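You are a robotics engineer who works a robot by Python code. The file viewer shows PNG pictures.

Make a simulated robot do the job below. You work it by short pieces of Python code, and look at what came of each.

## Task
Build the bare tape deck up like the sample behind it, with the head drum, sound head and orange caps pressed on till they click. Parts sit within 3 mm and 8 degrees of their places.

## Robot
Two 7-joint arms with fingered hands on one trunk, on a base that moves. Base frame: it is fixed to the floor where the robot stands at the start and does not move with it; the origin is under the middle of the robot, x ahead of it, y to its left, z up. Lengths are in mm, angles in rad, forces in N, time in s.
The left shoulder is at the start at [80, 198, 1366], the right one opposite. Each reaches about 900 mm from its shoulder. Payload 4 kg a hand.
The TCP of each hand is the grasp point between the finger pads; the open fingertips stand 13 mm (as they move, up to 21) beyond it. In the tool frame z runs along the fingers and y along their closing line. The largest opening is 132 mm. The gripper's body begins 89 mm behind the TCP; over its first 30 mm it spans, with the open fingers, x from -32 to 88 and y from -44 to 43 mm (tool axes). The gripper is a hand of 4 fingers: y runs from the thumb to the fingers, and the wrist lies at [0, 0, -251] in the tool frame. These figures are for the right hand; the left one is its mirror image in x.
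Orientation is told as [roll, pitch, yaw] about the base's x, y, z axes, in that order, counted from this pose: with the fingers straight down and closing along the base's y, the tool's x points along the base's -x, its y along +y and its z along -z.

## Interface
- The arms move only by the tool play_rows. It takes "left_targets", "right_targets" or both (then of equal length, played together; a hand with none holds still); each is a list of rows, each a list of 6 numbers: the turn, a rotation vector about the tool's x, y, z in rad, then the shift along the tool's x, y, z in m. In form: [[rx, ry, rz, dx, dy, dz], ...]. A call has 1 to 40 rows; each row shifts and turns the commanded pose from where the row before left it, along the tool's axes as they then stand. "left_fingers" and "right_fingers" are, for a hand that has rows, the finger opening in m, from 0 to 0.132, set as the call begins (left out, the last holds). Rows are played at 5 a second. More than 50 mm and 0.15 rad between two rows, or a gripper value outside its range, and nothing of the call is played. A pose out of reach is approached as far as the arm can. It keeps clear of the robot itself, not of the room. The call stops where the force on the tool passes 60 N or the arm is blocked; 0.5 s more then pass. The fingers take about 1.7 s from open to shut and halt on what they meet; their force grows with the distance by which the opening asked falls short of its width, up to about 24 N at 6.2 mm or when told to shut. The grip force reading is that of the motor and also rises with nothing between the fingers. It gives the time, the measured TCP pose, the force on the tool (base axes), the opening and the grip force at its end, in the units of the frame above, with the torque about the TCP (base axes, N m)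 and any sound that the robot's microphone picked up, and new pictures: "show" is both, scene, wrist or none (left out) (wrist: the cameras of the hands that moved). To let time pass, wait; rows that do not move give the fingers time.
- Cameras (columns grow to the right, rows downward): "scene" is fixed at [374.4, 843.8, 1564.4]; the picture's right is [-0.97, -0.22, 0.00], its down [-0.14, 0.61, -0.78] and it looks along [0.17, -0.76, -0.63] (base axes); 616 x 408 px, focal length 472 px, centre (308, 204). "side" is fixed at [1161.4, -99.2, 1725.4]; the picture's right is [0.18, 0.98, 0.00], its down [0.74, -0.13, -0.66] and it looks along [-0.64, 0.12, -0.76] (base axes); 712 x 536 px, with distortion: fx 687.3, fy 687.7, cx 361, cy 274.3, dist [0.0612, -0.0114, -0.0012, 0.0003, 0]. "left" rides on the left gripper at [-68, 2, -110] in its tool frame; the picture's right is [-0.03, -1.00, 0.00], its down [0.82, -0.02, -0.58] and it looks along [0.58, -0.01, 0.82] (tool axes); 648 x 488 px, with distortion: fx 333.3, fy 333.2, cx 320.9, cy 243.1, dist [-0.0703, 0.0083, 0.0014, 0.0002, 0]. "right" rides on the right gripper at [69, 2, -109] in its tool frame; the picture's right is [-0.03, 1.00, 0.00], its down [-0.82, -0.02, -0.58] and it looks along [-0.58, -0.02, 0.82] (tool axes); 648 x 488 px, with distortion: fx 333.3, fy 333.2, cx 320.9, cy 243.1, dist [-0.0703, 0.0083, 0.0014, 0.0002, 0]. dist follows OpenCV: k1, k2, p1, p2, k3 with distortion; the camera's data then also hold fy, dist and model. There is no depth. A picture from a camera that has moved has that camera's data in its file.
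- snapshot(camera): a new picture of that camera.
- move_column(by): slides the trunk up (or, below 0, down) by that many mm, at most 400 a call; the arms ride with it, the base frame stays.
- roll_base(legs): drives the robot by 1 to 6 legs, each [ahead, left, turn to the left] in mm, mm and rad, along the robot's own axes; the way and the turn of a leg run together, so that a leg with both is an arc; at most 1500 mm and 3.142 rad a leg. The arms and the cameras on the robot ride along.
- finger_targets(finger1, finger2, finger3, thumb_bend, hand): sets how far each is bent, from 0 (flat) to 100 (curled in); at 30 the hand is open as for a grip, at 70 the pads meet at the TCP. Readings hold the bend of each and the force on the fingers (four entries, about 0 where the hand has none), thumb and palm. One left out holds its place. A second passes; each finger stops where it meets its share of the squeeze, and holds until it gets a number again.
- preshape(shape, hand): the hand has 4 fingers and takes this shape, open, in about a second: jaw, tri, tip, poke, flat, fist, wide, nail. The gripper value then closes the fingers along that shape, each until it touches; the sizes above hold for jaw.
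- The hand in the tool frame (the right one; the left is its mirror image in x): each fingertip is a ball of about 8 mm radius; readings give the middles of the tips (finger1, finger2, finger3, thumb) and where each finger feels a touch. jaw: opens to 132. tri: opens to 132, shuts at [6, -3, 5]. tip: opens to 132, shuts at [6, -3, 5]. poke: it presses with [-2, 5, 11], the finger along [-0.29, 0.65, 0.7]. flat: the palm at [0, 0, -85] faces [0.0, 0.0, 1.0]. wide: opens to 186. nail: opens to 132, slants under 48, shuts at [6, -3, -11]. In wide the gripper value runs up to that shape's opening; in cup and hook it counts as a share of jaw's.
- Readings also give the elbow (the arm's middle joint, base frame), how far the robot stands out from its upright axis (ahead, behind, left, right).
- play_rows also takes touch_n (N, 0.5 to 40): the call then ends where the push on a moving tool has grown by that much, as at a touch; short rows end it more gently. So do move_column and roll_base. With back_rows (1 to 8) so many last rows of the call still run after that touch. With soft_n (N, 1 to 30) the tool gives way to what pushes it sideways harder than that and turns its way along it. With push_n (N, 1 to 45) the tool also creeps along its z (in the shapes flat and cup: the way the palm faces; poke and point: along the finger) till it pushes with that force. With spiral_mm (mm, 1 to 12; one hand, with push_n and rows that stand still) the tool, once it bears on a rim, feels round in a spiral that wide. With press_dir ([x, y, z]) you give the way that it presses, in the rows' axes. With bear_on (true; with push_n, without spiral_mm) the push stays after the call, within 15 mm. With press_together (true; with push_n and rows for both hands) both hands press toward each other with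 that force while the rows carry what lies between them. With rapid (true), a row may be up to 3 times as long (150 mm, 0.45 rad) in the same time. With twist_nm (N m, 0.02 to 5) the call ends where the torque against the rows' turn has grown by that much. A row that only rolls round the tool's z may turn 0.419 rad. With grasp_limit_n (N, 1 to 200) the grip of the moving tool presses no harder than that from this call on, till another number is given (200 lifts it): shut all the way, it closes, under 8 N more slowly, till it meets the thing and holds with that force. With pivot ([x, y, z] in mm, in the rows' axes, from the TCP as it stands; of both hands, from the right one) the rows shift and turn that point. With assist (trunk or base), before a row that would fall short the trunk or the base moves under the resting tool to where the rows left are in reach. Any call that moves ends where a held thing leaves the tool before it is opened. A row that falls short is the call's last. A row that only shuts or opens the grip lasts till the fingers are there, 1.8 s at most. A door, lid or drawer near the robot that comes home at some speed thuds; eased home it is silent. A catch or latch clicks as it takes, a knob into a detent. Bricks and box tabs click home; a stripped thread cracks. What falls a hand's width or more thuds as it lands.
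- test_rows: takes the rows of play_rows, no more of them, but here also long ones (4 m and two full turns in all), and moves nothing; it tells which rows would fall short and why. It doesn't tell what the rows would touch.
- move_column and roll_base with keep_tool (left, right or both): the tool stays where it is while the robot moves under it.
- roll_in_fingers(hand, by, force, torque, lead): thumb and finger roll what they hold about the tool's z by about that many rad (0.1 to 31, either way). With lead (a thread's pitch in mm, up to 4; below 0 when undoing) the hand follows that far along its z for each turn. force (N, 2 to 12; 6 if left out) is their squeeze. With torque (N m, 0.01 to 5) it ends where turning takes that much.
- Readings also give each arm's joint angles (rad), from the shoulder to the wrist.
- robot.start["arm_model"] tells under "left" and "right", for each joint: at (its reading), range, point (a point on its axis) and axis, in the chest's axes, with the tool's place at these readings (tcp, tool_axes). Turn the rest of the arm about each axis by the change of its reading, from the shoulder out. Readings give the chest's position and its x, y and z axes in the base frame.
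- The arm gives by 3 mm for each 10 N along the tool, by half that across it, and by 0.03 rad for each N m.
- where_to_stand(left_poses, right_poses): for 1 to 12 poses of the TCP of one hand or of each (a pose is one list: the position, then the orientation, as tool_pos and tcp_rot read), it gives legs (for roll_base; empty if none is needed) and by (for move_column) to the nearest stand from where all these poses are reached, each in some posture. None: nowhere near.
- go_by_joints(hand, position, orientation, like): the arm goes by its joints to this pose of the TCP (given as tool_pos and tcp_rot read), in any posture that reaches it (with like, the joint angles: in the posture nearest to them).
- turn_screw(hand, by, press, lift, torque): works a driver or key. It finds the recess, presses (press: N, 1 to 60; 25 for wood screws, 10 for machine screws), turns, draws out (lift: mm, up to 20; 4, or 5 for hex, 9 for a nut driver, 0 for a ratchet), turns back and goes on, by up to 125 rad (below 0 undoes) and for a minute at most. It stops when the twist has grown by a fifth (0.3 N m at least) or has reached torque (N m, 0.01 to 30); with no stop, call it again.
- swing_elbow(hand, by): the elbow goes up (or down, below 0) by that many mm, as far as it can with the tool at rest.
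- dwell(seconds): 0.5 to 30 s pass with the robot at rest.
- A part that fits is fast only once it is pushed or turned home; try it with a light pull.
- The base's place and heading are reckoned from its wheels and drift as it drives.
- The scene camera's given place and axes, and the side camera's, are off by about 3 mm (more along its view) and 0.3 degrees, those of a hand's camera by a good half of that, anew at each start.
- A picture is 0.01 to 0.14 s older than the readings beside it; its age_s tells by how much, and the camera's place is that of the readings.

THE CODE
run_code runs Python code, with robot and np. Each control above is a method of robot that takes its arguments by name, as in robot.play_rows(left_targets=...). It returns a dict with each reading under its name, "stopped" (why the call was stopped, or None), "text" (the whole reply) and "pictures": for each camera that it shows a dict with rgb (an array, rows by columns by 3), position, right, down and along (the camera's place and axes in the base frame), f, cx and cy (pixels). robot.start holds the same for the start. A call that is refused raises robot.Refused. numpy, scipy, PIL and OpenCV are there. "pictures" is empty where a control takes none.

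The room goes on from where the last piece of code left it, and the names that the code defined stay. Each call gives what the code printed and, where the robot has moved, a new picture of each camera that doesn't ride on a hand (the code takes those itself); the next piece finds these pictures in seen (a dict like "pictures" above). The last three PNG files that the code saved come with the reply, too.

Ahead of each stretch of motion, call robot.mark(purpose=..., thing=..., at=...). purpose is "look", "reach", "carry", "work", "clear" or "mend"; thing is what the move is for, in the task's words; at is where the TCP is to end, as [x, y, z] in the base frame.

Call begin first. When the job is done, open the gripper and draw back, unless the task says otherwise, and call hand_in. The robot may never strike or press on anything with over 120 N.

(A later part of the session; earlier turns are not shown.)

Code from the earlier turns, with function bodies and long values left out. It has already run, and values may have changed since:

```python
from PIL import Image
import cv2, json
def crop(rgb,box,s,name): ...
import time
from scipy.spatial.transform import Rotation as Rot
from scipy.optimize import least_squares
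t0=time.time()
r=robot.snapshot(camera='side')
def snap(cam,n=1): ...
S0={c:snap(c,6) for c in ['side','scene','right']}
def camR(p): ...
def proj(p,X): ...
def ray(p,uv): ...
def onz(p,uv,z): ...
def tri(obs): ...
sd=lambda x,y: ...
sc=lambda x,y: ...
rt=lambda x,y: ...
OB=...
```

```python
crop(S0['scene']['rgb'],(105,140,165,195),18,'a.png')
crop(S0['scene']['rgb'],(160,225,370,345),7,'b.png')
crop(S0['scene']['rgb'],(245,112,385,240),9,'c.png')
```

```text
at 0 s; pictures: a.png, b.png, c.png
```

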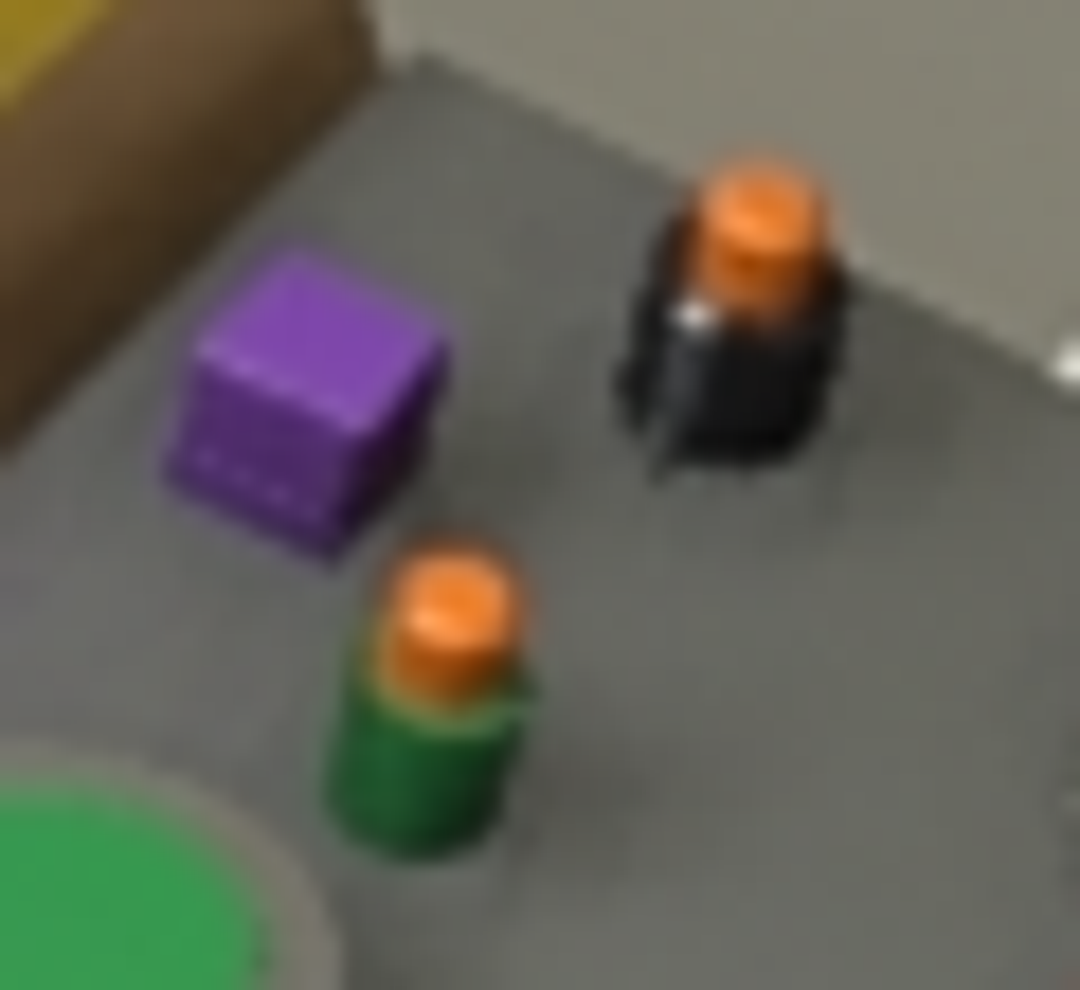

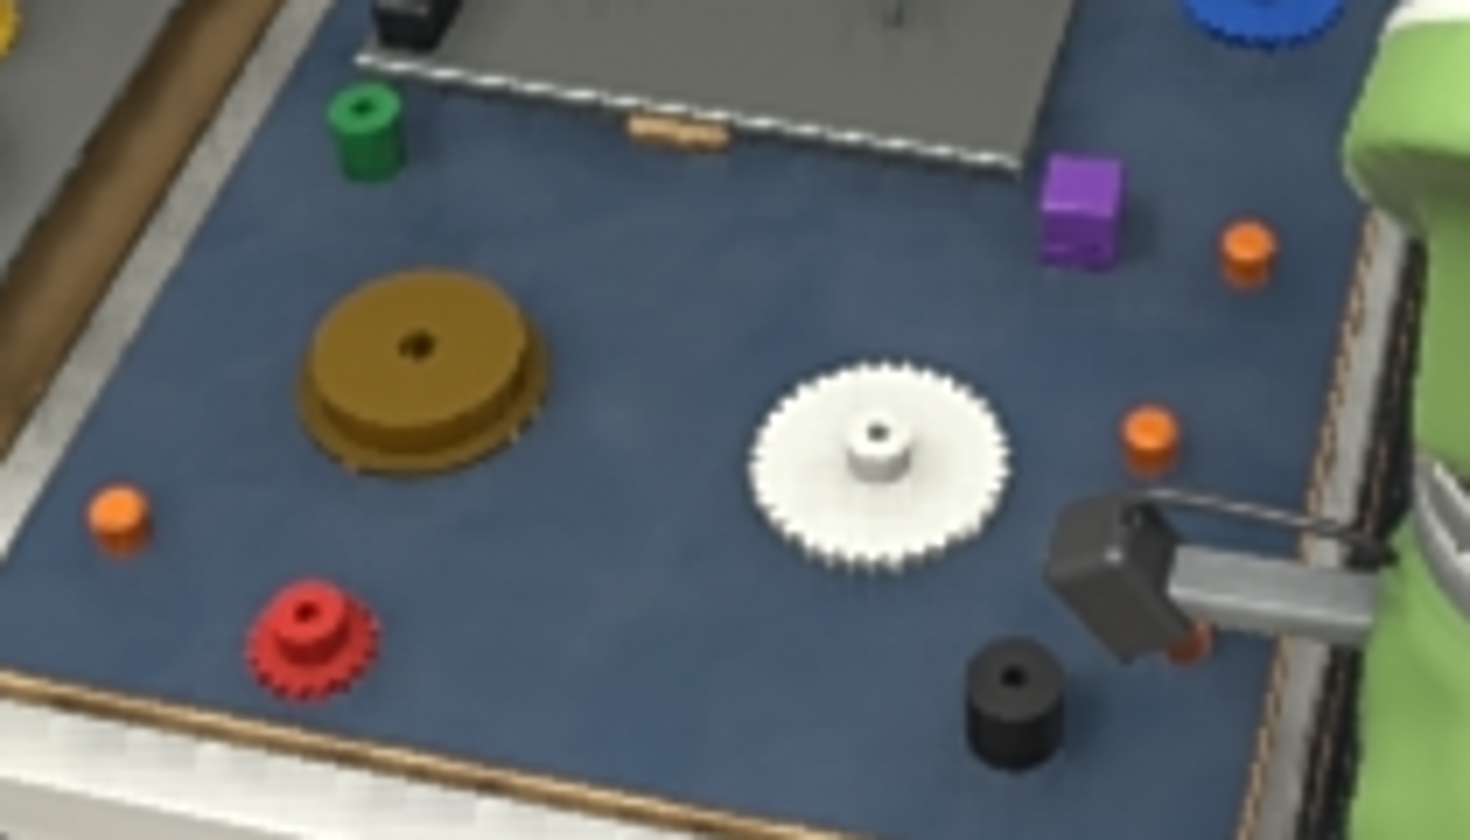

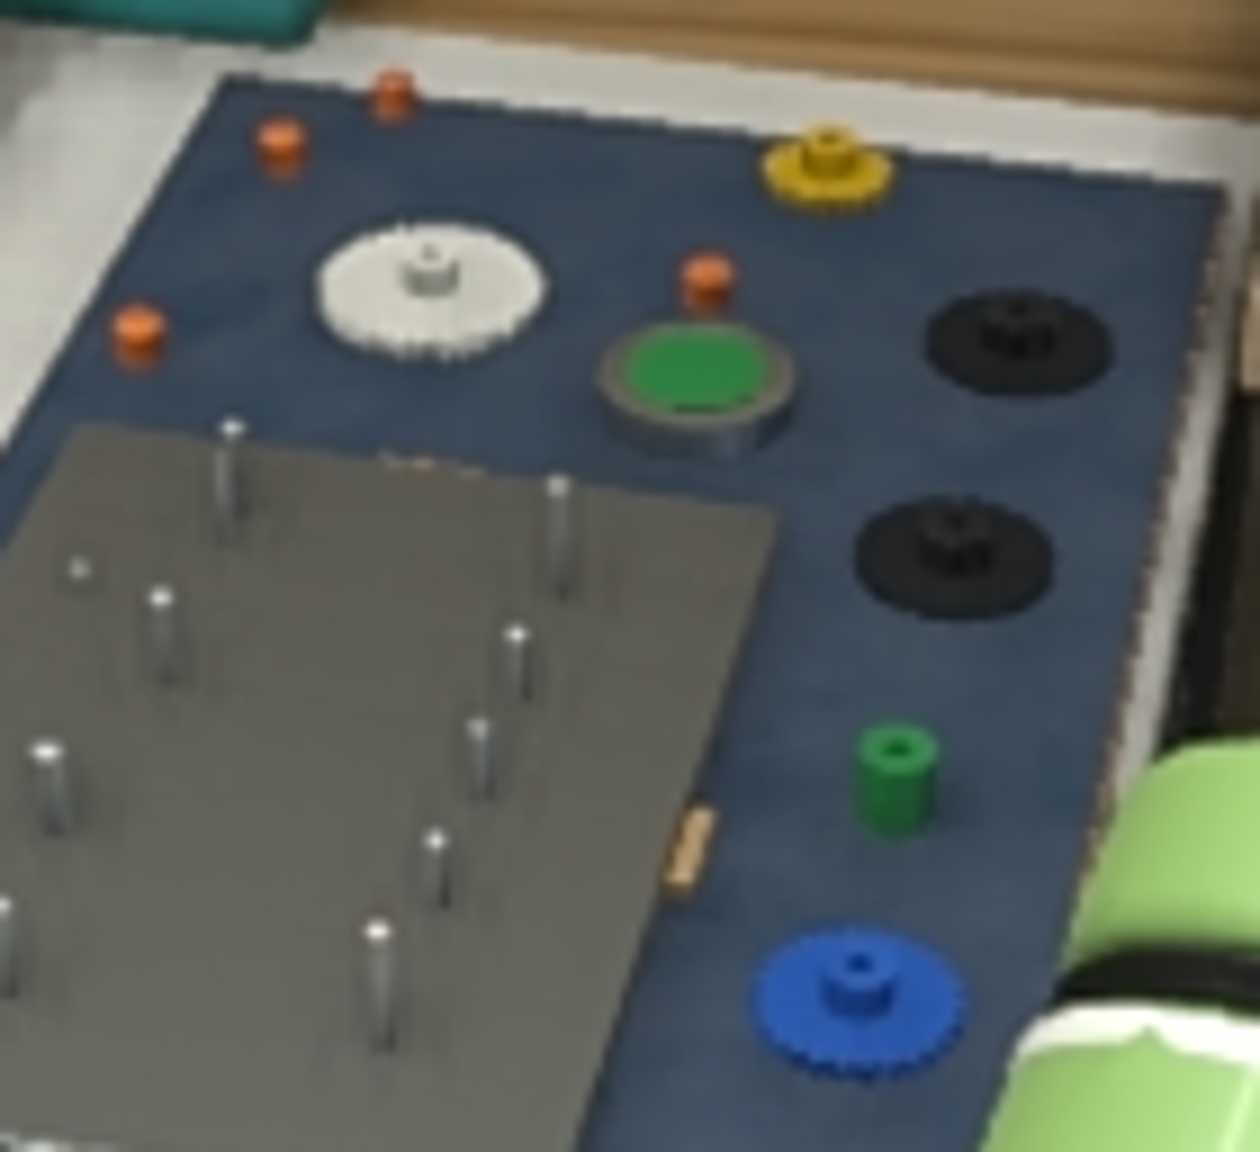

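```python
sa=lambda x,y:(S0['side'],np.array([85+x/6,285+y/6]))
sb=lambda x,y:(S0['side'],np.array([430+x/6,240+y/6]))
s3=lambda x,y:(S0['side'],np.array([310+x/8,265+y/8]))
cb=lambda x,y:(S0['scene'],np.array([160+x/7,225+y/7]))
cc=lambda x,y:(S0['scene'],np.array([245+x/9,112+y/9]))
OB.update({
'reel1':[sa(573,188),cc(1020,307),rt(245,256)],
'reel2':[sa(1032,131),cc(957,517),rt(778,254)],
'yellow':[sa(202,476),cc(829,138)],
'drum':[sa(798,447),cc(697,369),rt(527,501)],
'whiteR':[sa(621,805),cc(431,252),rt(414,699)],
'cap1':[sa(556,516),cc(708,270),rt(312,514)],
'cap2':[sa(102,1066),cc(394,81)],
'cap3':[sa(306,1143),cc(282,134),rt(246,783)],
'cap4':[sa(874,1094),cc(139,321),rt(604,800)],
'green1':[s3(170,218),cc(898,748)],
'blue':[s3(564,169),cc(859,963)],
'cap5':[sb(125,185),cb(1248,241)],
'cap6':[sb(408,187),cb(1151,427)],
'black':[sb(779,154),cb(1013,677)],
'whiteL':[sb(574,363),cb(878,432)],
'brass':[sb(747,796),cb(418,345)],
'red':[sb(1111,717),cb(307,611)],
'cap8':[sb(1122,972),cb(119,508)],
'green2':[sb(490,1004),cb(363,107)],
'cube':[sb(177,294),cb(1083,182)],
})
def adjcam(p,v):
    q=dict(p); R=Rot.from_rotvec(v[3:6]).as_matrix()
    q['position']=p['position']+v[:3]
    for k in ['right','down','along']: q[k]=R@p[k]
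    return q
names=list(OB); X0=np.array([tri(OB[k])[0] for k in names])
cams=['side','scene','right']
flat=['c_nr','c_nl','c_fl','c_fr','Ab','Bb','Cb','Db','Eb','Fb','Gb','Hb','Ib','capb']
def res(v):
    C={c:adjcam(S0[c],v[6*i:6*i+6]) for i,c in enumerate(cams)}
    X=v[19:].reshape(-1,3); r=[]
    for k,x in zip(names,X):
        for p,uv in OB[k]: r+=list((proj(C[p['name']],x)[0]-uv)/0.25)
        if k in flat: r.append((x[2]-v[18])/0.2)
    for i,(a,b) in enumerate([(3,.005),(3,.005),(1.5,.004)]):
        r+=list(v[6*i:6*i+3]/a)+list(v[6*i+3:6*i+6]/b)
    return np.array(r)
sol=least_squares(res,np.r_[np.zeros(18),882,X0.ravel()],loss='soft_l1')
print(sol.x[:19].round(4), np.sqrt(np.mean(sol.fun**2)))
CADJ={c:sol.x[6*i:6*i+6] for i,c in enumerate(cams)}
C0={c:adjcam(S0[c],CADJ[c]) for c in cams}
W=dict(zip(names,sol.x[19:].reshape(-1,3)))
for k in names: print(k,W[k])
W['cap7']=onz(C0['side'],sb(594,104)[1],W['cap6'][2])[0]; print(W['cap7'])
for nm,uv in [('mat corner',sb(816,32)[1]),('mat c2',sa(135,133)[1])]:
    print(nm,onz(C0['side'],uv,872))
print(tri([(C0['side'],sa(135,133)[1]),(C0['scene'],cc(1226,187)[1])]))
```

```text
[  2.38  -1.5   -0.13  -0.     0.     0.    -1.48  -1.7    0.22  -0.    -0.    -0.    -0.14   0.8   -0.02  -0.01  -0.     0.   882.71] 0.4808783128039625
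c_nr [ 535.6  -145.29  882.69]
c_nl [535.33 153.55 882.7 ]
c_fl [743.75 153.2  882.73]
c_fr [ 744.23 -144.8   882.55]
A [587.38 -91.72 918.65]
B [587.29 -41.75 904.44]
C [587.25   0.26 904.69]
D [586.83  46.53 904.08]
E [587.11  99.95 918.33]
F [681.1 102.  910.9]
G [690.96  36.4  906.63]
H [681.09 -29.9  910.21]
I [ 685.65 -111.82  910.52]
J [717.32 -67.79 888.07]
Ab [587.2  -92.12 882.72]
Bb [586.67 -42.11 882.68]
Cb [586.97  -0.2  882.73]
Db [586.88  45.94 882.73]
Eb [586.94 100.16 882.69]
Fb [681.88 101.77 882.75]
Gb [691.34  36.02 882.66]
Hb [681.39 -30.15 882.68]
Ib [ 685.58 -112.01  882.79]
cap [685.28 -96.8  909.23]
capb [685.6  -97.14 882.85]
reel1 [ 483.19 -259.6   888.09]
reel2 [ 484.8  -144.04  887.74]
yellow [ 556.46 -346.51  889.13]
drum [ 571.75 -206.76  886.63]
whiteR [ 663.99 -249.38  889.68]
cap1 [ 579.94 -264.61  884.73]
cap2 [ 704.16 -360.54  884.12]
cap3 [ 730.12 -317.08  884.21]
cap4 [ 740.98 -197.7   883.76]
green1 [482.45 -26.87 895.15]
blue [478.74  52.55 888.97]
cap5 [462.89 172.15 884.21]
cap6 [476.61 247.19 883.85]
black [492.08 343.72 894.74]
whiteL [546.75 268.97 888.75]
brass [679.4  265.8  887.86]
red [673.36 358.95 888.65]
cap8 [737.16 334.73 883.94]
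green2 [726.54 185.57 895.01]
cube [511.95 171.59 896.48]
[456.59 306.51 883.85]
mat corner [[431.37 382.6  872.  ]]
mat c2 [[ 431.59 -374.23  872.  ]]
(array([ 431.22, -374.32,  871.21]), [array([0.1, 0.1]), array([ 0.1, -0.1])])
at 0 s; pictures: none, as the robot has not moved
```

```python
L0=snap('left',4)
# side table corner / edges
print('side table corner',tri([(C0['side'],np.array([178,290.])),(C0['right'],np.array([181,236.])),(C0['scene'],np.array([384,150.]))]))
Rp=[[704,-360,890,0,0,0],[741,-198,890,0,0,0],[483,-260,890,0,0,0],[482,-27,890,0,0,0],[587,100,930,0,0,0],[717,-68,900,0,0,0],[691,36,930,0,0,0],[556,-346,890,0,0,0]]
Lp=[[737,335,890,0,0,0],[673,359,890,0,0,0],[457,306,890,0,0,0],[479,52,890,0,0,0],[587,-42,930,0,0,0],[717,-68,900,0,0,0],[686,-112,930,0,0,0]]
print(robot.where_to_stand(right_poses=Rp,left_poses=Lp)['text'])
print(robot.where_to_stand(right_poses=Rp)['text'])
crop(S0['scene']['rgb'],(150,200,616,408),3,'a.png')
crop(L0['rgb'],(324,0,648,300),4,'b.png')
crop(S0['right']['rgb'],(0,0,648,250),2.3,'c.png')
```

```text
side table corner (array([ 419.71, -267.43,  882.23]), [array([-2., -2.]), array([ 4.8, -6.9]), array([-2.1, -0.9])])
legs: [[225.0, 0.0, 0.0]]
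by: 0.0
legs: [[225.0, 0.0, 0.0]]
by: 0.0
at 0 s; pictures: scene, side, a.png, b.png, c.png
```

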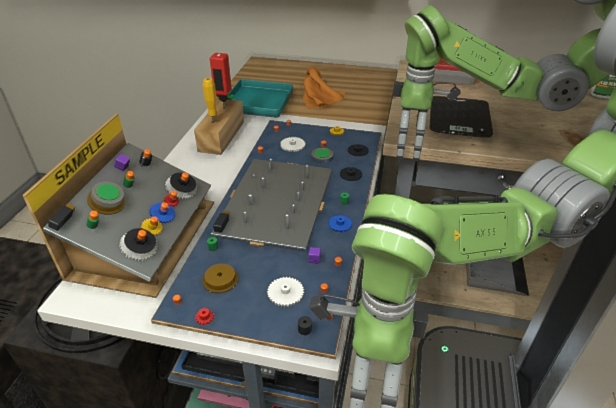

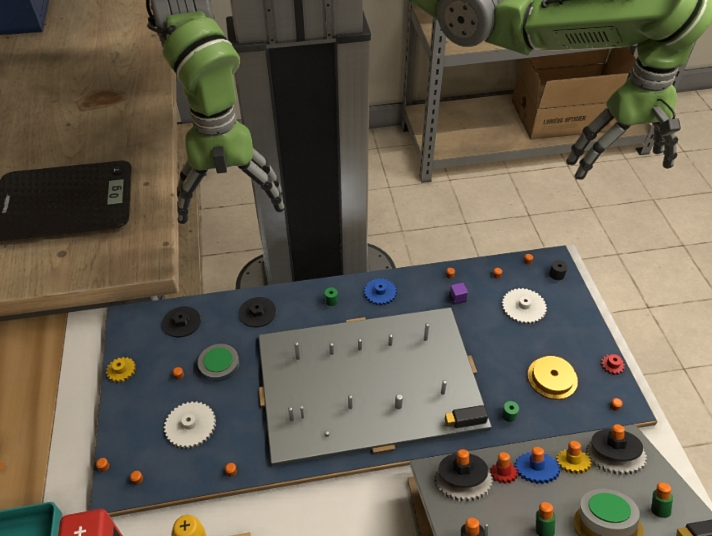

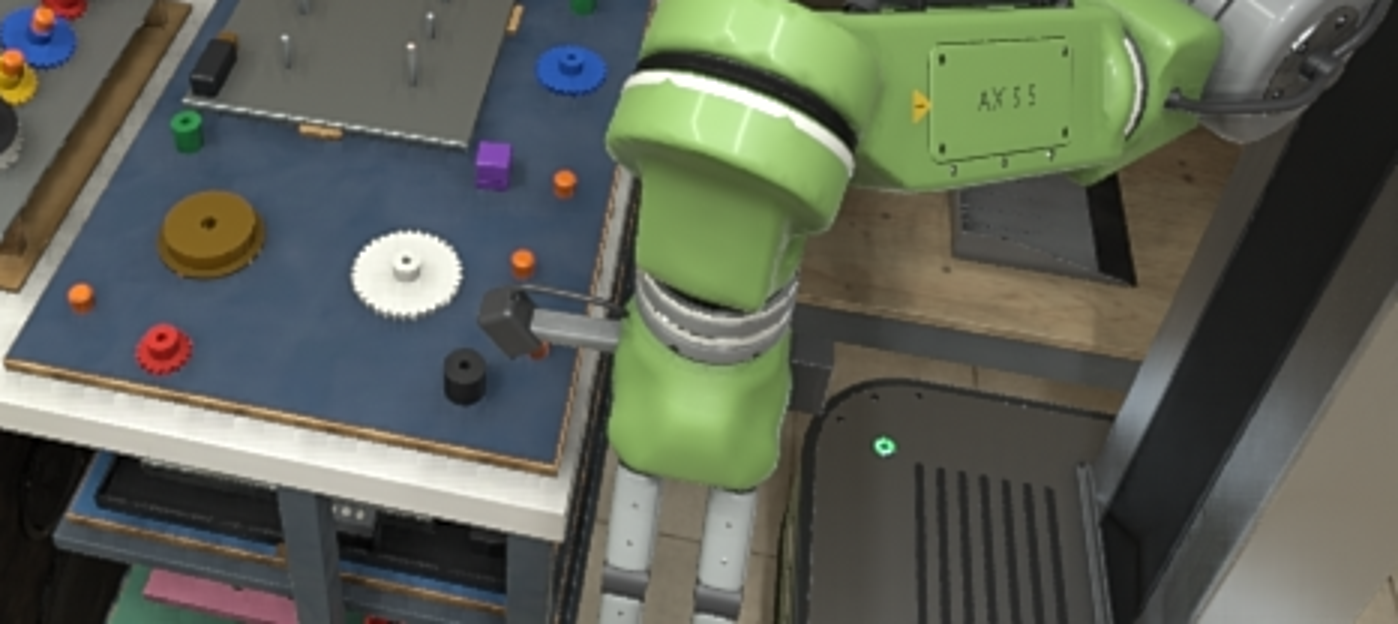

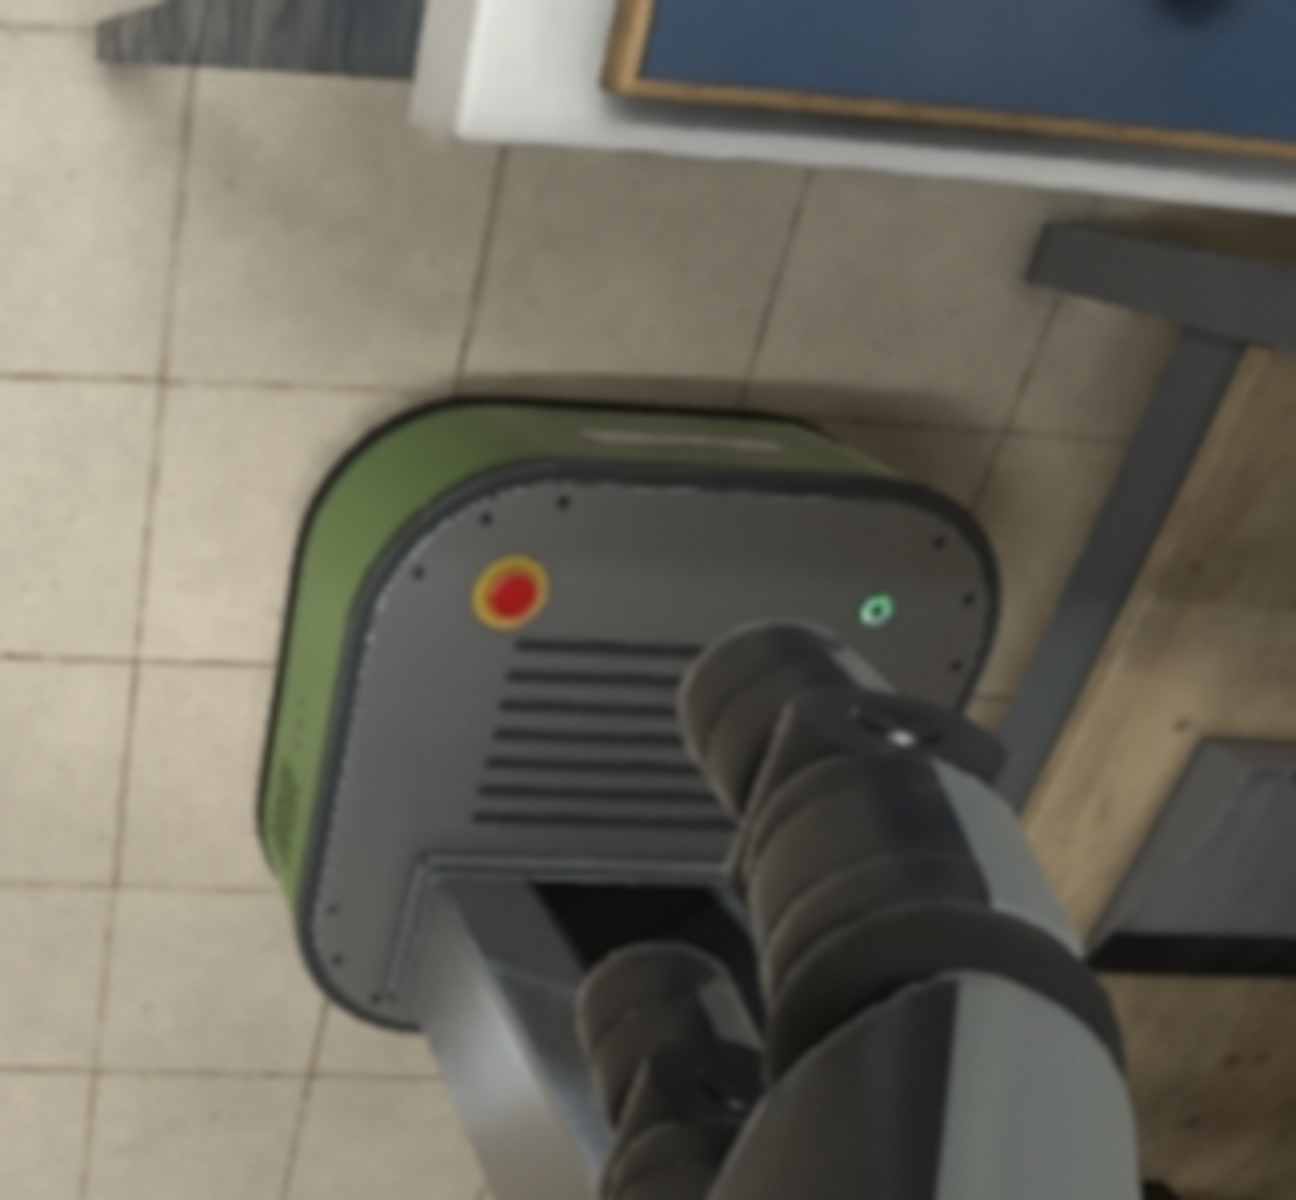

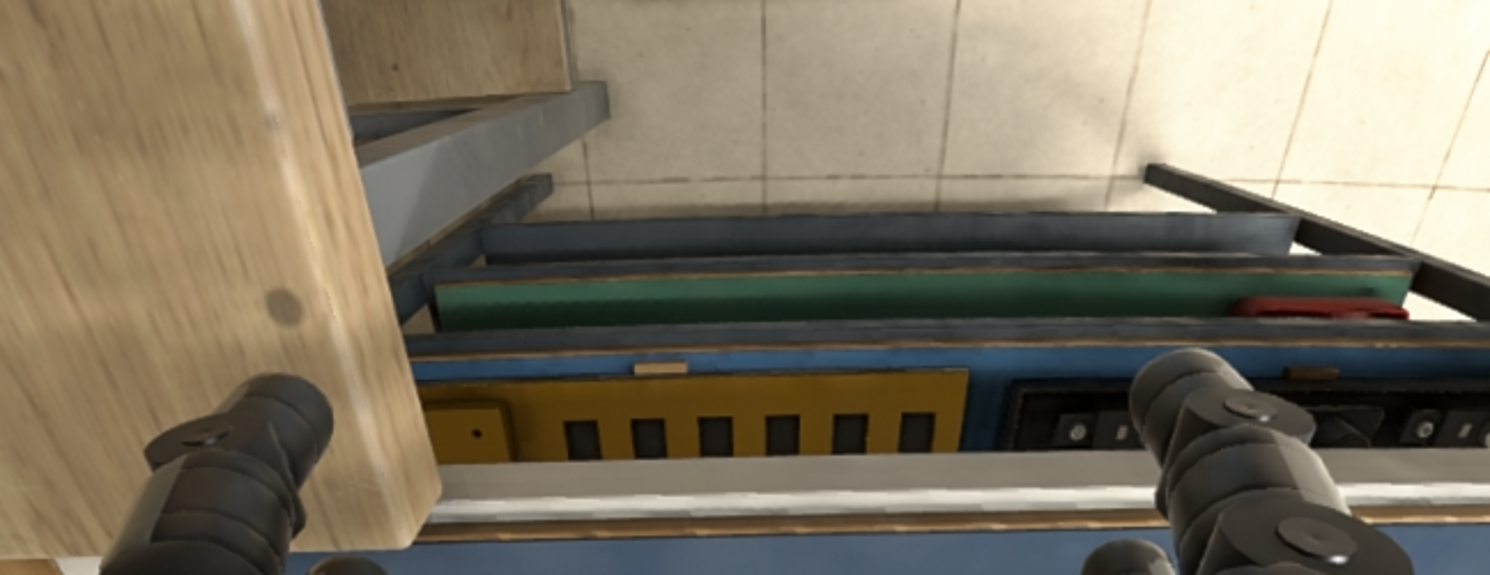

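```python
for nm,uv in [('bench leg a',(608,83)),('bench leg b',(610,118)),('rack R',(551,175)),('rack L',(1148,164)),('rack L2',(1146,183))]:
    print(nm,onz(C0['right'],np.array(uv)/2.3,0))
print('bench leg L cam',onz(L0,[324+1028/4,278/4],0),onz(L0,[324+1048/4,226/4],0), 'rackL',onz(L0,[324+98/4,62/4],0))
for z in (100,200,300,400): print(z,'low shelf',onz(C0['right'],np.array([(900,215)])/2.3,z), onz(C0['right'],np.array([(1297,213)])/2.3,z))
print('base front',onz(L0,[324+600/4,402/4],30))
AM=robot.start['arm_model']
def fk(hand,q):
    m=AM[hand]; T=np.eye(4); pts=[]
    for a0,a,p,ax in zip(m['at'],q,m['point'],m['axis']):
        ax=np.array(ax)/np.linalg.norm(ax); p=np.array(p)
        pts.append(T[:3,:3]@p+T[:3,3])
        R=Rot.from_rotvec(ax*(a-a0)).as_matrix(); M=np.eye(4); M[:3,:3]=R; M[:3,3]=p-R@p
        T=T@M
    return T[:3,:3]@np.array(m['tcp'])+T[:3,3], T[:3,:3]@np.array(m['tool_axes']).T, np.array(pts)
RD=np.diag([-1.,1,-1])
def Rof(rpy): return Rot.from_euler('xyz',rpy).as_matrix()@RD
def ik(hand,pos,R,chest,q0=None):
    m=AM[hand]; lo,hi=np.array(m['range']).T
    q0=np.array(m['at']) if q0 is None else np.array(q0)
    def f(q):
        p,Rq,_=fk(hand,q)
        return np.r_[p+chest-pos,200*Rot.from_matrix(Rq@R.T).as_rotvec(),0.3*(q-q0)]
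    s=least_squares(f,np.clip(q0,lo+.03,hi-.03),bounds=(lo+.02,hi-.02))
    return s.x,np.linalg.norm(s.fun[:6])
for cx,cz in [(100,1365),(100,1250),(120,1200),(100,1150)]:
    print('chest',cx,cz)
    for hand,PP in [('right',Rp),('left',Lp)]:
        print(hand,[round(ik(hand,np.array(p[:3],float),RD,np.array([cx,0,cz]))[1],1) for p in PP])
```

```text
bench leg a [[ 329.61 -328.58    0.  ]]
bench leg b [[ 369.27 -330.38    0.  ]]
rack R [[ 433.94 -415.9     0.  ]]
rack L [[432.27 370.93   0.  ]]
rack L2 [[455.88 374.06   0.  ]]
bench leg L cam [[ 333.03 -323.26    0.  ]] [[ 370.   -323.56    0.  ]] rackL [[433.56 403.17   0.  ]]
100 low shelf [[476.95  28.47 100.  ]] [[472.2  529.21 100.  ]]
200 low shelf [[457.56   9.77 200.  ]] [[453.29 460.24 200.  ]]
300 low shelf [[438.17  -8.92 300.  ]] [[434.38 391.27 300.  ]]
400 low shelf [[418.79 -27.61 400.  ]] [[415.47 322.3  400.  ]]
base front [[226.5    4.71  30.  ]]
chest 100 1365
right [np.float64(0.0), np.float64(0.0), np.float64(0.0), np.float64(0.0), np.float64(0.0), np.float64(0.0), np.float64(0.0), np.float64(0.0)]
left [np.float64(0.0), np.float64(0.0), np.float64(0.0), np.float64(0.0), np.float64(0.0), np.float64(0.0), np.float64(0.0)]
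chest 100 1250
right [np.float64(0.0), np.float64(0.0), np.float64(0.0), np.float64(0.0), np.float64(0.0), np.float64(0.0), np.float64(0.0), np.float64(0.0)]
left [np.float64(0.0), np.float64(0.0), np.float64(0.0), np.float64(11.5), np.float64(0.0), np.float64(0.0), np.float64(0.0)]
chest 120 1200
right [np.float64(0.0), np.float64(0.0), np.float64(19.9), np.float64(18.2), np.float64(0.0), np.float64(0.0), np.float64(0.0), np.float64(5.9)]
left [np.float64(0.0), np.float64(0.0), np.float64(19.4), np.float64(38.3), np.float64(31.0), np.float64(0.0), np.float64(0.0)]
chest 100 1150
right [np.float64(0.0), np.float64(0.0), np.float64(47.5), np.float64(45.0), np.float64(0.0), np.float64(0.0), np.float64(0.0), np.float64(29.8)]
left [np.float64(0.0), np.float64(0.0), np.float64(47.2), np.float64(60.8), np.float64(35.3), np.float64(0.0), np.float64(3.8)]
at 0 s; pictures: none, as the robot has not moved
```

```python
ST=dict(robot.start)
def pose(hand,st=None):
    st=st or ST
    return np.array(st[hand+'_tool_pos'],float),Rof(st[hand+'_tcp_rot'])
def onerow(p0,R0,p1,R1):
    return list(Rot.from_matrix(R0.T@R1).as_rotvec())+list(R0.T@(np.array(p1)-p0)/1000)
# reach with a base shift of 130 and a trunk change: shift the targets instead
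for dz in (0,-60,-120):
  for hand,PP in [('right',Rp),('left',Lp)]:
    p0,R0=pose(hand); out=[]
    for p in PP:
        t=np.array(p[:3],float)-[130,0,dz]
        r=robot.test_rows(**{hand+'_targets':[onerow(p0,R0,t,RD)]})
        out.append(r['text'].replace('\n',' ')[:110])
    print(dz,hand); print('\n'.join('   %s %s'%(p[:3],o) for p,o in zip(PP,out)))
```

```text
0 right
   [704, -360, 890] every row is in reach right fingertips at the last pose, as now bent (base frame): [[554.0, -286.0, 884.0], [5
   [741, -198, 890] every row is in reach right fingertips at the last pose, as now bent (base frame): [[591.0, -124.0, 884.0], [6
   [483, -260, 890] every row is in reach right fingertips at the last pose, as now bent (base frame): [[333.0, -186.0, 884.0], [3
   [482, -27, 890] every row is in reach right fingertips at the last pose, as now bent (base frame): [[332.0, 47.0, 883.0], [368
   [587, 100, 930] every row is in reach right fingertips at the last pose, as now bent (base frame): [[436.0, 174.0, 924.0], [47
   [717, -68, 900] every row is in reach right fingertips at the last pose, as now bent (base frame): [[567.0, 6.0, 894.0], [603.
   [691, 36, 930] every row is in reach right fingertips at the last pose, as now bent (base frame): [[540.0, 110.0, 924.0], [57
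   [556, -346, 890] every row is in reach right fingertips at the last pose, as now bent (base frame): [[406.0, -272.0, 884.0], [4
0 left
   [737, 335, 890] every row is in reach left fingertips at the last pose, as now bent (base frame): [[624.0, 410.0, 886.0], [588
   [673, 359, 890] every row is in reach left fingertips at the last pose, as now bent (base frame): [[560.0, 434.0, 886.0], [524
   [457, 306, 890] every row is in reach left fingertips at the last pose, as now bent (base frame): [[344.0, 381.0, 886.0], [308
   [479, 52, 890] left hand would fall short: row 1 (row 1: the arm would meet the robot's body; short by 239.0 mm and 0.0 rad; 
   [587, -42, 930] every row is in reach left fingertips at the last pose, as now bent (base frame): [[474.0, 33.0, 926.0], [438.
   [717, -68, 900] every row is in reach left fingertips at the last pose, as now bent (base frame): [[604.0, 7.0, 896.0], [568.0
   [686, -112, 930] every row is in reach left fingertips at the last pose, as now bent (base frame): [[573.0, -37.0, 926.0], [537
-60 right
   [704, -360, 890] every row is in reach right fingertips at the last pose, as now bent (base frame): [[554.0, -286.0, 944.0], [5
   [741, -198, 890] every row is in reach right fingertips at the last pose, as now bent (base frame): [[591.0, -124.0, 944.0], [6
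   [483, -260, 890] right hand would fall short: row 1 (row 1: the arm would meet the robot's body; short by 36.0 mm and 0.0 rad; 
   [482, -27, 890] every row is in reach right fingertips at the last pose, as now bent (base frame): [[331.0, 47.0, 943.0], [367
   [587, 100, 930] every row is in reach right fingertips at the last pose, as now bent (base frame): [[436.0, 174.0, 984.0], [47
   [717, -68, 900] every row is in reach right fingertips at the last pose, as now bent (base frame): [[566.0, 6.0, 954.0], [602.
   [691, 36, 930] every row is in reach right fingertips at the last pose, as now bent (base frame): [[540.0, 110.0, 984.0], [57
   [556, -346, 890] right hand would fall short: row 1 (row 1: the arm would meet the robot's body; short by 124.0 mm and 0.0 rad;
-60 left
   [737, 335, 890] every row is in reach left fingertips at the last pose, as now bent (base frame): [[624.0, 410.0, 946.0], [588
   [673, 359, 890] every row is in reach left fingertips at the last pose, as now bent (base frame): [[560.0, 434.0, 946.0], [524
   [457, 306, 890] left hand would fall short: row 1 (row 1: the arm would meet the robot's body; short by 22.0 mm and 0.0 rad; a
   [479, 52, 890] left hand would fall short: row 1 (row 1: the arm would meet the robot's body; short by 269.0 mm and 0.0 rad; 
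   [587, -42, 930] every row is in reach left fingertips at the last pose, as now bent (base frame): [[474.0, 33.0, 986.0], [438.
   [717, -68, 900] every row is in reach left fingertips at the last pose, as now bent (base frame): [[604.0, 7.0, 956.0], [568.0
   [686, -112, 930] every row is in reach left fingertips at the last pose, as now bent (base frame): [[573.0, -37.0, 986.0], [537
-120 right
   [704, -360, 890] every row is in reach right fingertips at the last pose, as now bent (base frame): [[553.0, -286.0, 1004.0], [
   [741, -198, 890] every row is in reach right fingertips at the last pose, as now bent (base frame): [[590.0, -124.0, 1004.0], [
   [483, -260, 890] right hand would fall short: row 1 (row 1: the arm would meet the robot's body; short by 35.0 mm and 0.0 rad; 
   [482, -27, 890] every row is in reach right fingertips at the last pose, as now bent (base frame): [[331.0, 47.0, 1003.0], [36
   [587, 100, 930] every row is in reach right fingertips at the last pose, as now bent (base frame): [[436.0, 174.0, 1044.0], [4
   [717, -68, 900] every row is in reach right fingertips at the last pose, as now bent (base frame): [[566.0, 6.0, 1014.0], [602
   [691, 36, 930] every row is in reach right fingertips at the last pose, as now bent (base frame): [[540.0, 110.0, 1044.0], [5
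   [556, -346, 890] right hand would fall short: row 1 (row 1: the arm would meet the robot's body; short by 124.0 mm and 0.0 rad;
-120 left
   [737, 335, 890] every row is in reach left fingertips at the last pose, as now bent (base frame): [[624.0, 410.0, 1006.0], [58
   [673, 359, 890] every row is in reach left fingertips at the last pose, as now bent (base frame): [[560.0, 434.0, 1006.0], [52
   [457, 306, 890] left hand would fall short: row 1 (row 1: the arm would meet the robot's body; short by 76.0 mm and 0.0 rad; n
   [479, 52, 890] left hand would fall short: row 1 (row 1: the arm would meet the robot's body; short by 292.0 mm and 0.0 rad; 
   [587, -42, 930] left hand would fall short: row 1 (row 1: the arm would meet the robot's body; short by 323.0 mm and 0.0 rad; 
   [717, -68, 900] every row is in reach left fingertips at the last pose, as now bent (base frame): [[604.0, 7.0, 1016.0], [568.
   [686, -112, 930] every row is in reach left fingertips at the last pose, as now bent (base frame): [[573.0, -37.0, 1046.0], [53
at 0 s; pictures: scene, side
```

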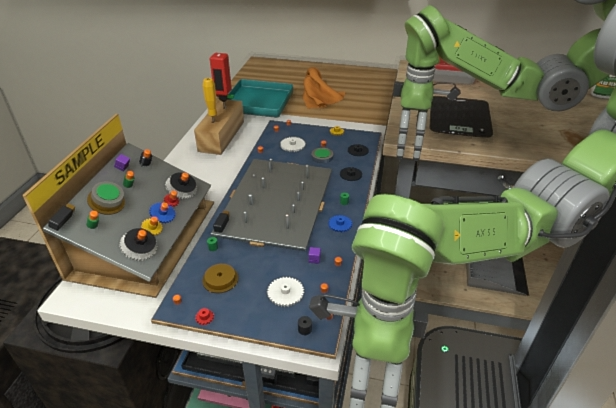

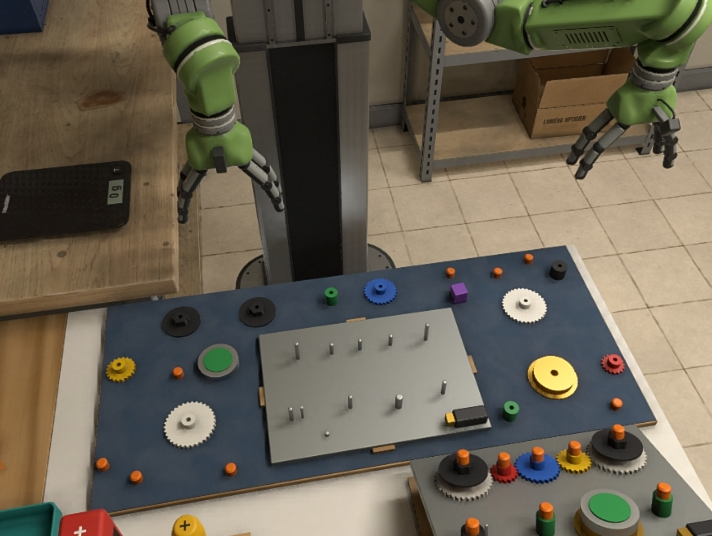

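```python
def Ryaw(a): return Rof([0,0,a])
RS=['cap2','cap4','reel1','reel2','yellow','green1','blue','A','C','D','G','I','H']
LS=['cap8','red','cap7','cap5','cube','black','E','B','I','J','G','F']
for sh in (100,125):
  for hand,names_ in [('right',RS),('left',LS)]:
    p0,R0=pose(hand)
    for yaw in ([0,1.57,-1.57] if hand=='right' else [0,1.57,-1.57]):
        out=[]
        for k in names_:
            t=W[k]-[sh,0,0]
            rows=[onerow(p0,R0,t+[0,0,70],Ryaw(yaw)),[0,0,0,0,0,0.07]]
            tx=robot.test_rows(**{hand+'_targets':rows})['text']
            if not tx.startswith('every'): out.append(k+':'+tx[tx.find('('):tx.find('(')+75])
        print(sh,hand,yaw,out)
```

```text
100 right 0 ["reel1:(row 1: the arm would meet the robot's body; short by 32.0 mm and 0.0 rad; "]
100 right 1.57 ["yellow:(row 1: the arm would meet the robot's body; short by 127.0 mm and 0.942 ra"]
100 right -1.57 []
100 left 0 ["cap5:(row 1: the arm would meet the robot's body; short by 140.0 mm and 0.0 rad;"]
100 left 1.57 ['cap8:(row 1: joint 4, 7 at its end (1 is at the shoulder); short by 83.0 mm and ', 'red:(row 1: joint 4, 7 at its end (1 is at the shoulder); short by 57.0 mm and ', "cap7:(row 1: the arm would meet the robot's body; short by 63.0 mm and 0.576 rad", "cap5:(row 1: the arm would meet the robot's body; short by 175.0 mm and 0.908 ra", "cube:(row 1: the arm would meet the robot's body; short by 157.0 mm and 0.803 ra", 'black:(row 1: joint 3, 7 at its end (1 is at the shoulder); short by 40.0 mm and ', 'E:(row 1: joint 3, 7 at its end (1 is at the shoulder); short by 201.0 mm and', "B:(row 1: the arm would meet the robot's body; short by 319.0 mm and 0.942 ra", 'I:(row 1: joint 3, 7 at its end (1 is at the shoulder); short by 368.0 mm and', 'J:(row 1: joint 3, 7 at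 its end (1 is at the shoulder); short by 328.0 mm and', 'G:(row 1: joint 3, 7 at its end (1 is at the shoulder); short by 254.0 mm and', 'F:(row 1: joint 3, 7 at its end (1 is at the shoulder); short by 207.0 mm and']
100 left -1.57 ["cap5:(row 1: the arm would meet the robot's body; short by 80.0 mm and 0.401 rad"]
125 right 0 ["reel1:(row 1: the arm would meet the robot's body; short by 35.0 mm and 0.0 rad; ", "yellow:(row 1: the arm would meet the robot's body; short by 125.0 mm and 0.0 rad;"]
125 right 1.57 ["reel1:(row 1: the arm would meet the robot's body; short by 34.0 mm and 0.524 rad", "yellow:(row 1: the arm would meet the robot's body; short by 124.0 mm and 0.96 rad"]
125 right -1.57 ["reel1:(row 1: the arm would meet the robot's body; short by 31.0 mm and 0.489 rad"]
125 left 0 ["cap7:(row 1: the arm would meet the robot's body; short by 19.0 mm and 0.0 rad; ", "cap5:(row 1: the arm would meet the robot's body; short by 152.0 mm and 0.0 rad;", "cube:(row 1: the arm would meet the robot's body; short by 116.0 mm and 0.0 rad;"]
125 left 1.57 ['cap8:(row 1: joint 4, 7 at its end (1 is at the shoulder); short by 76.0 mm and ', 'red:(row 1: joint 3, 4, 7 at its end (1 is at the shoulder); short by 51.0 mm a', "cap7:(row 1: the arm would meet the robot's body; short by 74.0 mm and 0.663 rad", "cap5:(row 1: the arm would meet the robot's body; short by 183.0 mm and 0.942 ra", "cube:(row 1: the arm would meet the robot's body; short by 156.0 mm and 0.803 ra", "black:(row 1: the arm would meet the robot's body; short by 42.0 mm and 0.489 rad", "E:(row 1: the arm would meet the robot's body; short by 201.0 mm and 0.82 rad", "B:(row 1: the arm would meet the robot's body; short by 345.0 mm and 1.03 rad", 'I:(row 1: joint 3, 7 at its end (1 is at the shoulder); short by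 366.0 mm and', 'J:(row 1: joint 3, 7 at its end (1 is at the shoulder); short by 327.0 mm and', 'G:(row 1: joint 3, 7 at its end (1 is at the shoulder); short by 251.0 mm and', 'F:(row 1: joint 3, 7 at its end (1 is at the shoulder); short by 205.0 mm and']
125 left -1.57 ["cap5:(row 1: the arm would meet the robot's body; short by 121.0 mm and 0.628 ra"]
at 0 s; pictures: scene, side
```

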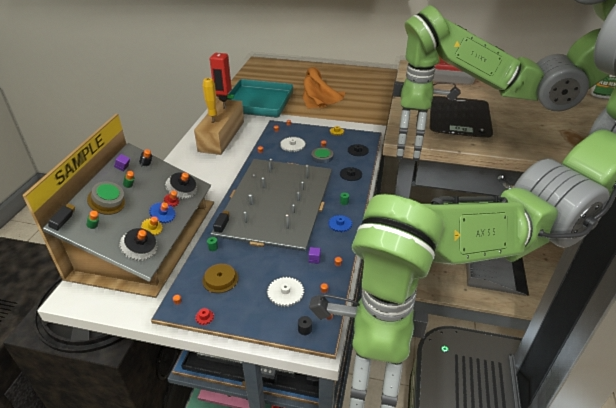

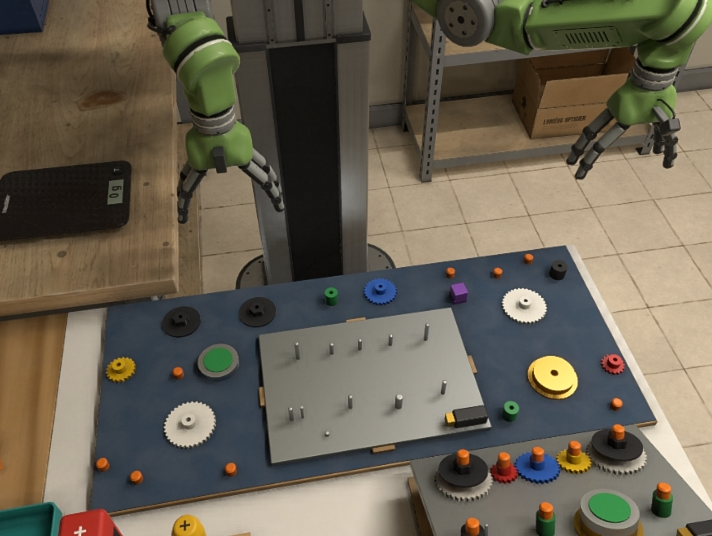

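```python
RS=['cap2','cap3','cap4','reel1','yellow','green1','blue','E','G','I','H','J','cap5','cube','F']
LS=['cap8','red','cap7','cap6','cap5','cube','black','E','B','I','J','G','F','green2']
for sh in (70,90):
  for hand,names_ in [('right',RS),('left',LS)]:
    p0,R0=pose(hand)
    for yaw in ([0,-1.57] if hand=='right' else [0,-1.57]):
        out=[]
        for k in names_:
            t=W[k]-[sh,0,0]
            rows=[onerow(p0,R0,t+[0,0,60],Ryaw(yaw)),[0,0,0,0,0,0.06]]
            tx=robot.test_rows(**{hand+'_targets':rows})['text']
            if not tx.startswith('every'): out.append(k+':'+tx[tx.find('('):tx.find('(')+75])
        print(sh,hand,yaw,out)
```

```text
70 right 0 []
70 right -1.57 ['cap5:(row 2: joint 7 at its end (1 is at the shoulder); short by 24.0 mm and 0.0', 'cube:(row 2: joint 7 at its end (1 is at the shoulder); short by 18.0 mm and 0.0', 'F:(row 2: joint 7 at its end (1 is at the shoulder); short by 21.0 mm and 0.0']
70 left 0 ["cap5:(row 1: the arm would meet the robot's body; short by 86.0 mm and 0.0 rad; ", 'J:(row 2: the arm is stretched; short by 47.0 mm and 0.0 rad; the last pose i']
70 left -1.57 ['J:(row 2: the arm is stretched; short by 47.0 mm and 0.0 rad; the last pose i']
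90 right 0 []
90 right -1.57 ['cap5:(row 2: joint 7 at its end (1 is at the shoulder); short by 21.0 mm and 0.0', 'cube:(row 2: joint 7 at its end (1 is at the shoulder); short by 15.0 mm and 0.0']
90 left 0 ["cap5:(row 1: the arm would meet the robot's body; short by 107.0 mm and 0.0 rad;"]
90 left -1.57 []
at 0 s; pictures: scene, side
```

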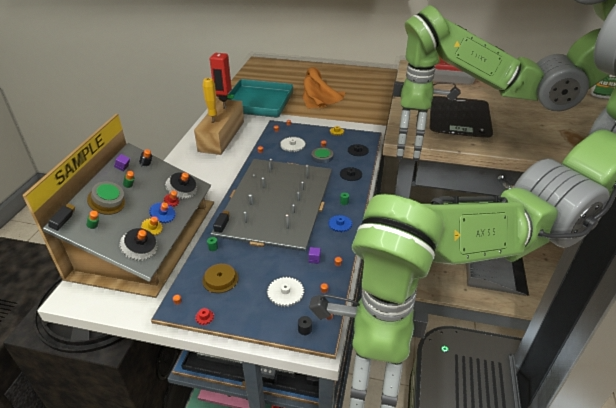

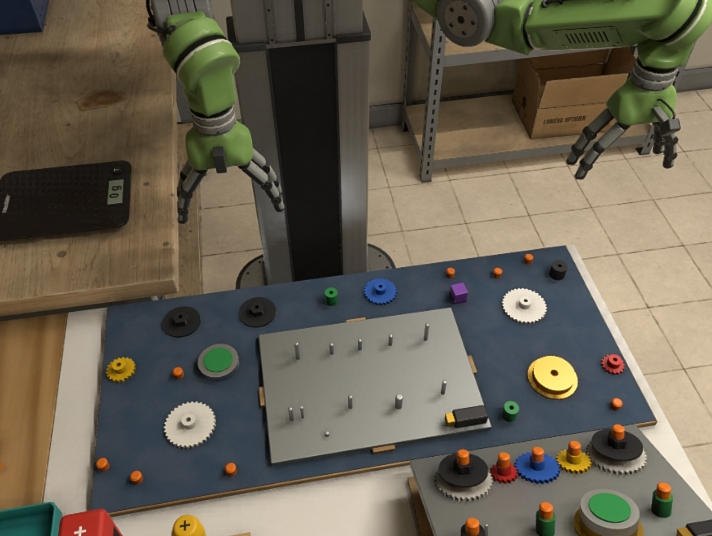

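```python
def upd(r,show=False):
    for k,v in r.items():
        if k not in('pictures',): ST[k]=v
    if show: print(r['text'])
    return r
robot.mark(purpose='reach',thing='tape deck parts',at=[444,-162,989])
r=upd(robot.roll_base(legs=[[90,0,0]]),True)
r=upd(robot.preshape(shape='tip',hand='right'),True)
R1=snap('right',3)
Image.fromarray(R1['rgb']).resize((1296,976),Image.BICUBIC).save('a.png')
```

```text
time_s: 1.8
left_tool_pos: [455.7, 475.9, 985.2]
left_tcp_rot: [-0.001, 0.004, 0.0]
left_contact_force: [-0.6, -0.4, -0.1]
left_ft_torque: [-0.01, -0.02, -0.01]
left_width: 132.1
left_grasp_force: 0.0
left_shape: jaw
left_bend: [30.0, 30.0, 30.0, 30.0]
left_finger forces: [0.0, 0.0, 0.0, 0.1, 0.0, 0.1]
left_fingertips: [[-17.5, 73.8, 4.5], [18.7, 73.5, 4.6], [17.8, -73.2, 4.5], [-18.4, -73.9, 4.7]]
left_joint angles: [0.777, -0.394, 1.45, 0.892, 1.021, -2.546, 1.815]
left_elbow: [242.4, 268.5, 1155.9]
right_tool_pos: [444.9, -161.6, 986.2]
right_tcp_rot: [-0.002, 0.006, 0.001]
right_contact_force: [-0.1, 0.0, 0.2]
right_ft_torque: [0.03, -0.02, -0.01]
right_width: 132.2
right_grasp_force: 0.1
right_shape: jaw
right_bend: [30.0, 30.0, 30.0, 30.0]
right_finger forces: [0.0, 0.1, 0.0, 0.0, 0.0, 0.1]
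right_fingertips: [[18.1, 74.0, 5.0], [-18.1, 73.8, 4.2], [-18.1, -74.3, 5.0], [18.0, -74.5, 5.2]]
right_joint angles: [-0.131, -0.922, 1.463, 1.48, 1.967, 2.728, 0.527]
right_elbow: [152.8, -201.0, 1138.4]
trunk travel left (down, up): [-775.0, 65.0]
robot x, y, heading: [87.1, -0.1, -0.006]
stands out: [461.0, 275.0, 559.0, 275.0]
chest position: [95.6, 1.2, 1366.1]
chest axes: [[1.0, -0.0005, -0.0036], [0.0005, 1.0, -0.0007], [0.0036, 0.0007, 1.0]]
time_s: 2.7
left_tool_pos: [453.1, 475.6, 986.0]
left_tcp_rot: [-0.003, 0.001, -0.001]
left_contact_force: [0.2, 0.6, -0.1]
left_ft_torque: [0.02, 0.03, 0.03]
left_width: 132.1
left_grasp_force: 0.0
left_shape: jaw
left_bend: [30.0, 30.0, 30.0, 30.0]
left_finger forces: [0.0, 0.0, 0.0, 0.0, 0.0, 0.1]
left_fingertips: [[-17.5, 73.8, 4.5], [18.7, 73.5, 4.6], [17.8, -73.2, 4.5], [-18.4, -73.9, 4.7]]
left_joint angles: [0.775, -0.393, 1.45, 0.892, 1.019, -2.546, 1.815]
left_elbow: [242.4, 268.5, 1155.9]
right_tool_pos: [442.2, -161.1, 987.3]
right_tcp_rot: [-0.002, 0.002, -0.001]
right_contact_force: [-1.0, 0.1, 0.0]
right_ft_torque: [0.01, -0.02, 0.02]
right_width: 132.2
right_grasp_force: 0.1
right_shape: tip
right_bend: [30.0, 30.0, 30.0, 30.0]
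right_finger forces: [0.0, 0.0, 0.0, 0.0, 0.1, 0.1]
right_fingertips: [[18.1, 74.0, 5.0], [-18.1, 73.8, 4.2], [-18.1, -74.3, 5.0], [18.0, -74.5, 5.2]]
right_joint angles: [-0.131, -0.922, 1.463, 1.48, 1.969, 2.728, 0.527]
right_elbow: [154.5, -202.7, 1138.6]
trunk travel left (down, up): [-775.0, 65.0]
robot x, y, heading: [86.7, -0.1, -0.006]
stands out: [458.0, 275.0, 559.0, 275.0]
chest position: [89.7, 0.8, 1364.6]
chest axes: [[1.0, -0.0005, -0.0007], [0.0005, 1.0, -0.0006], [0.0007, 0.0006, 1.0]]
at 3 s; pictures: scene, side, a.png
```

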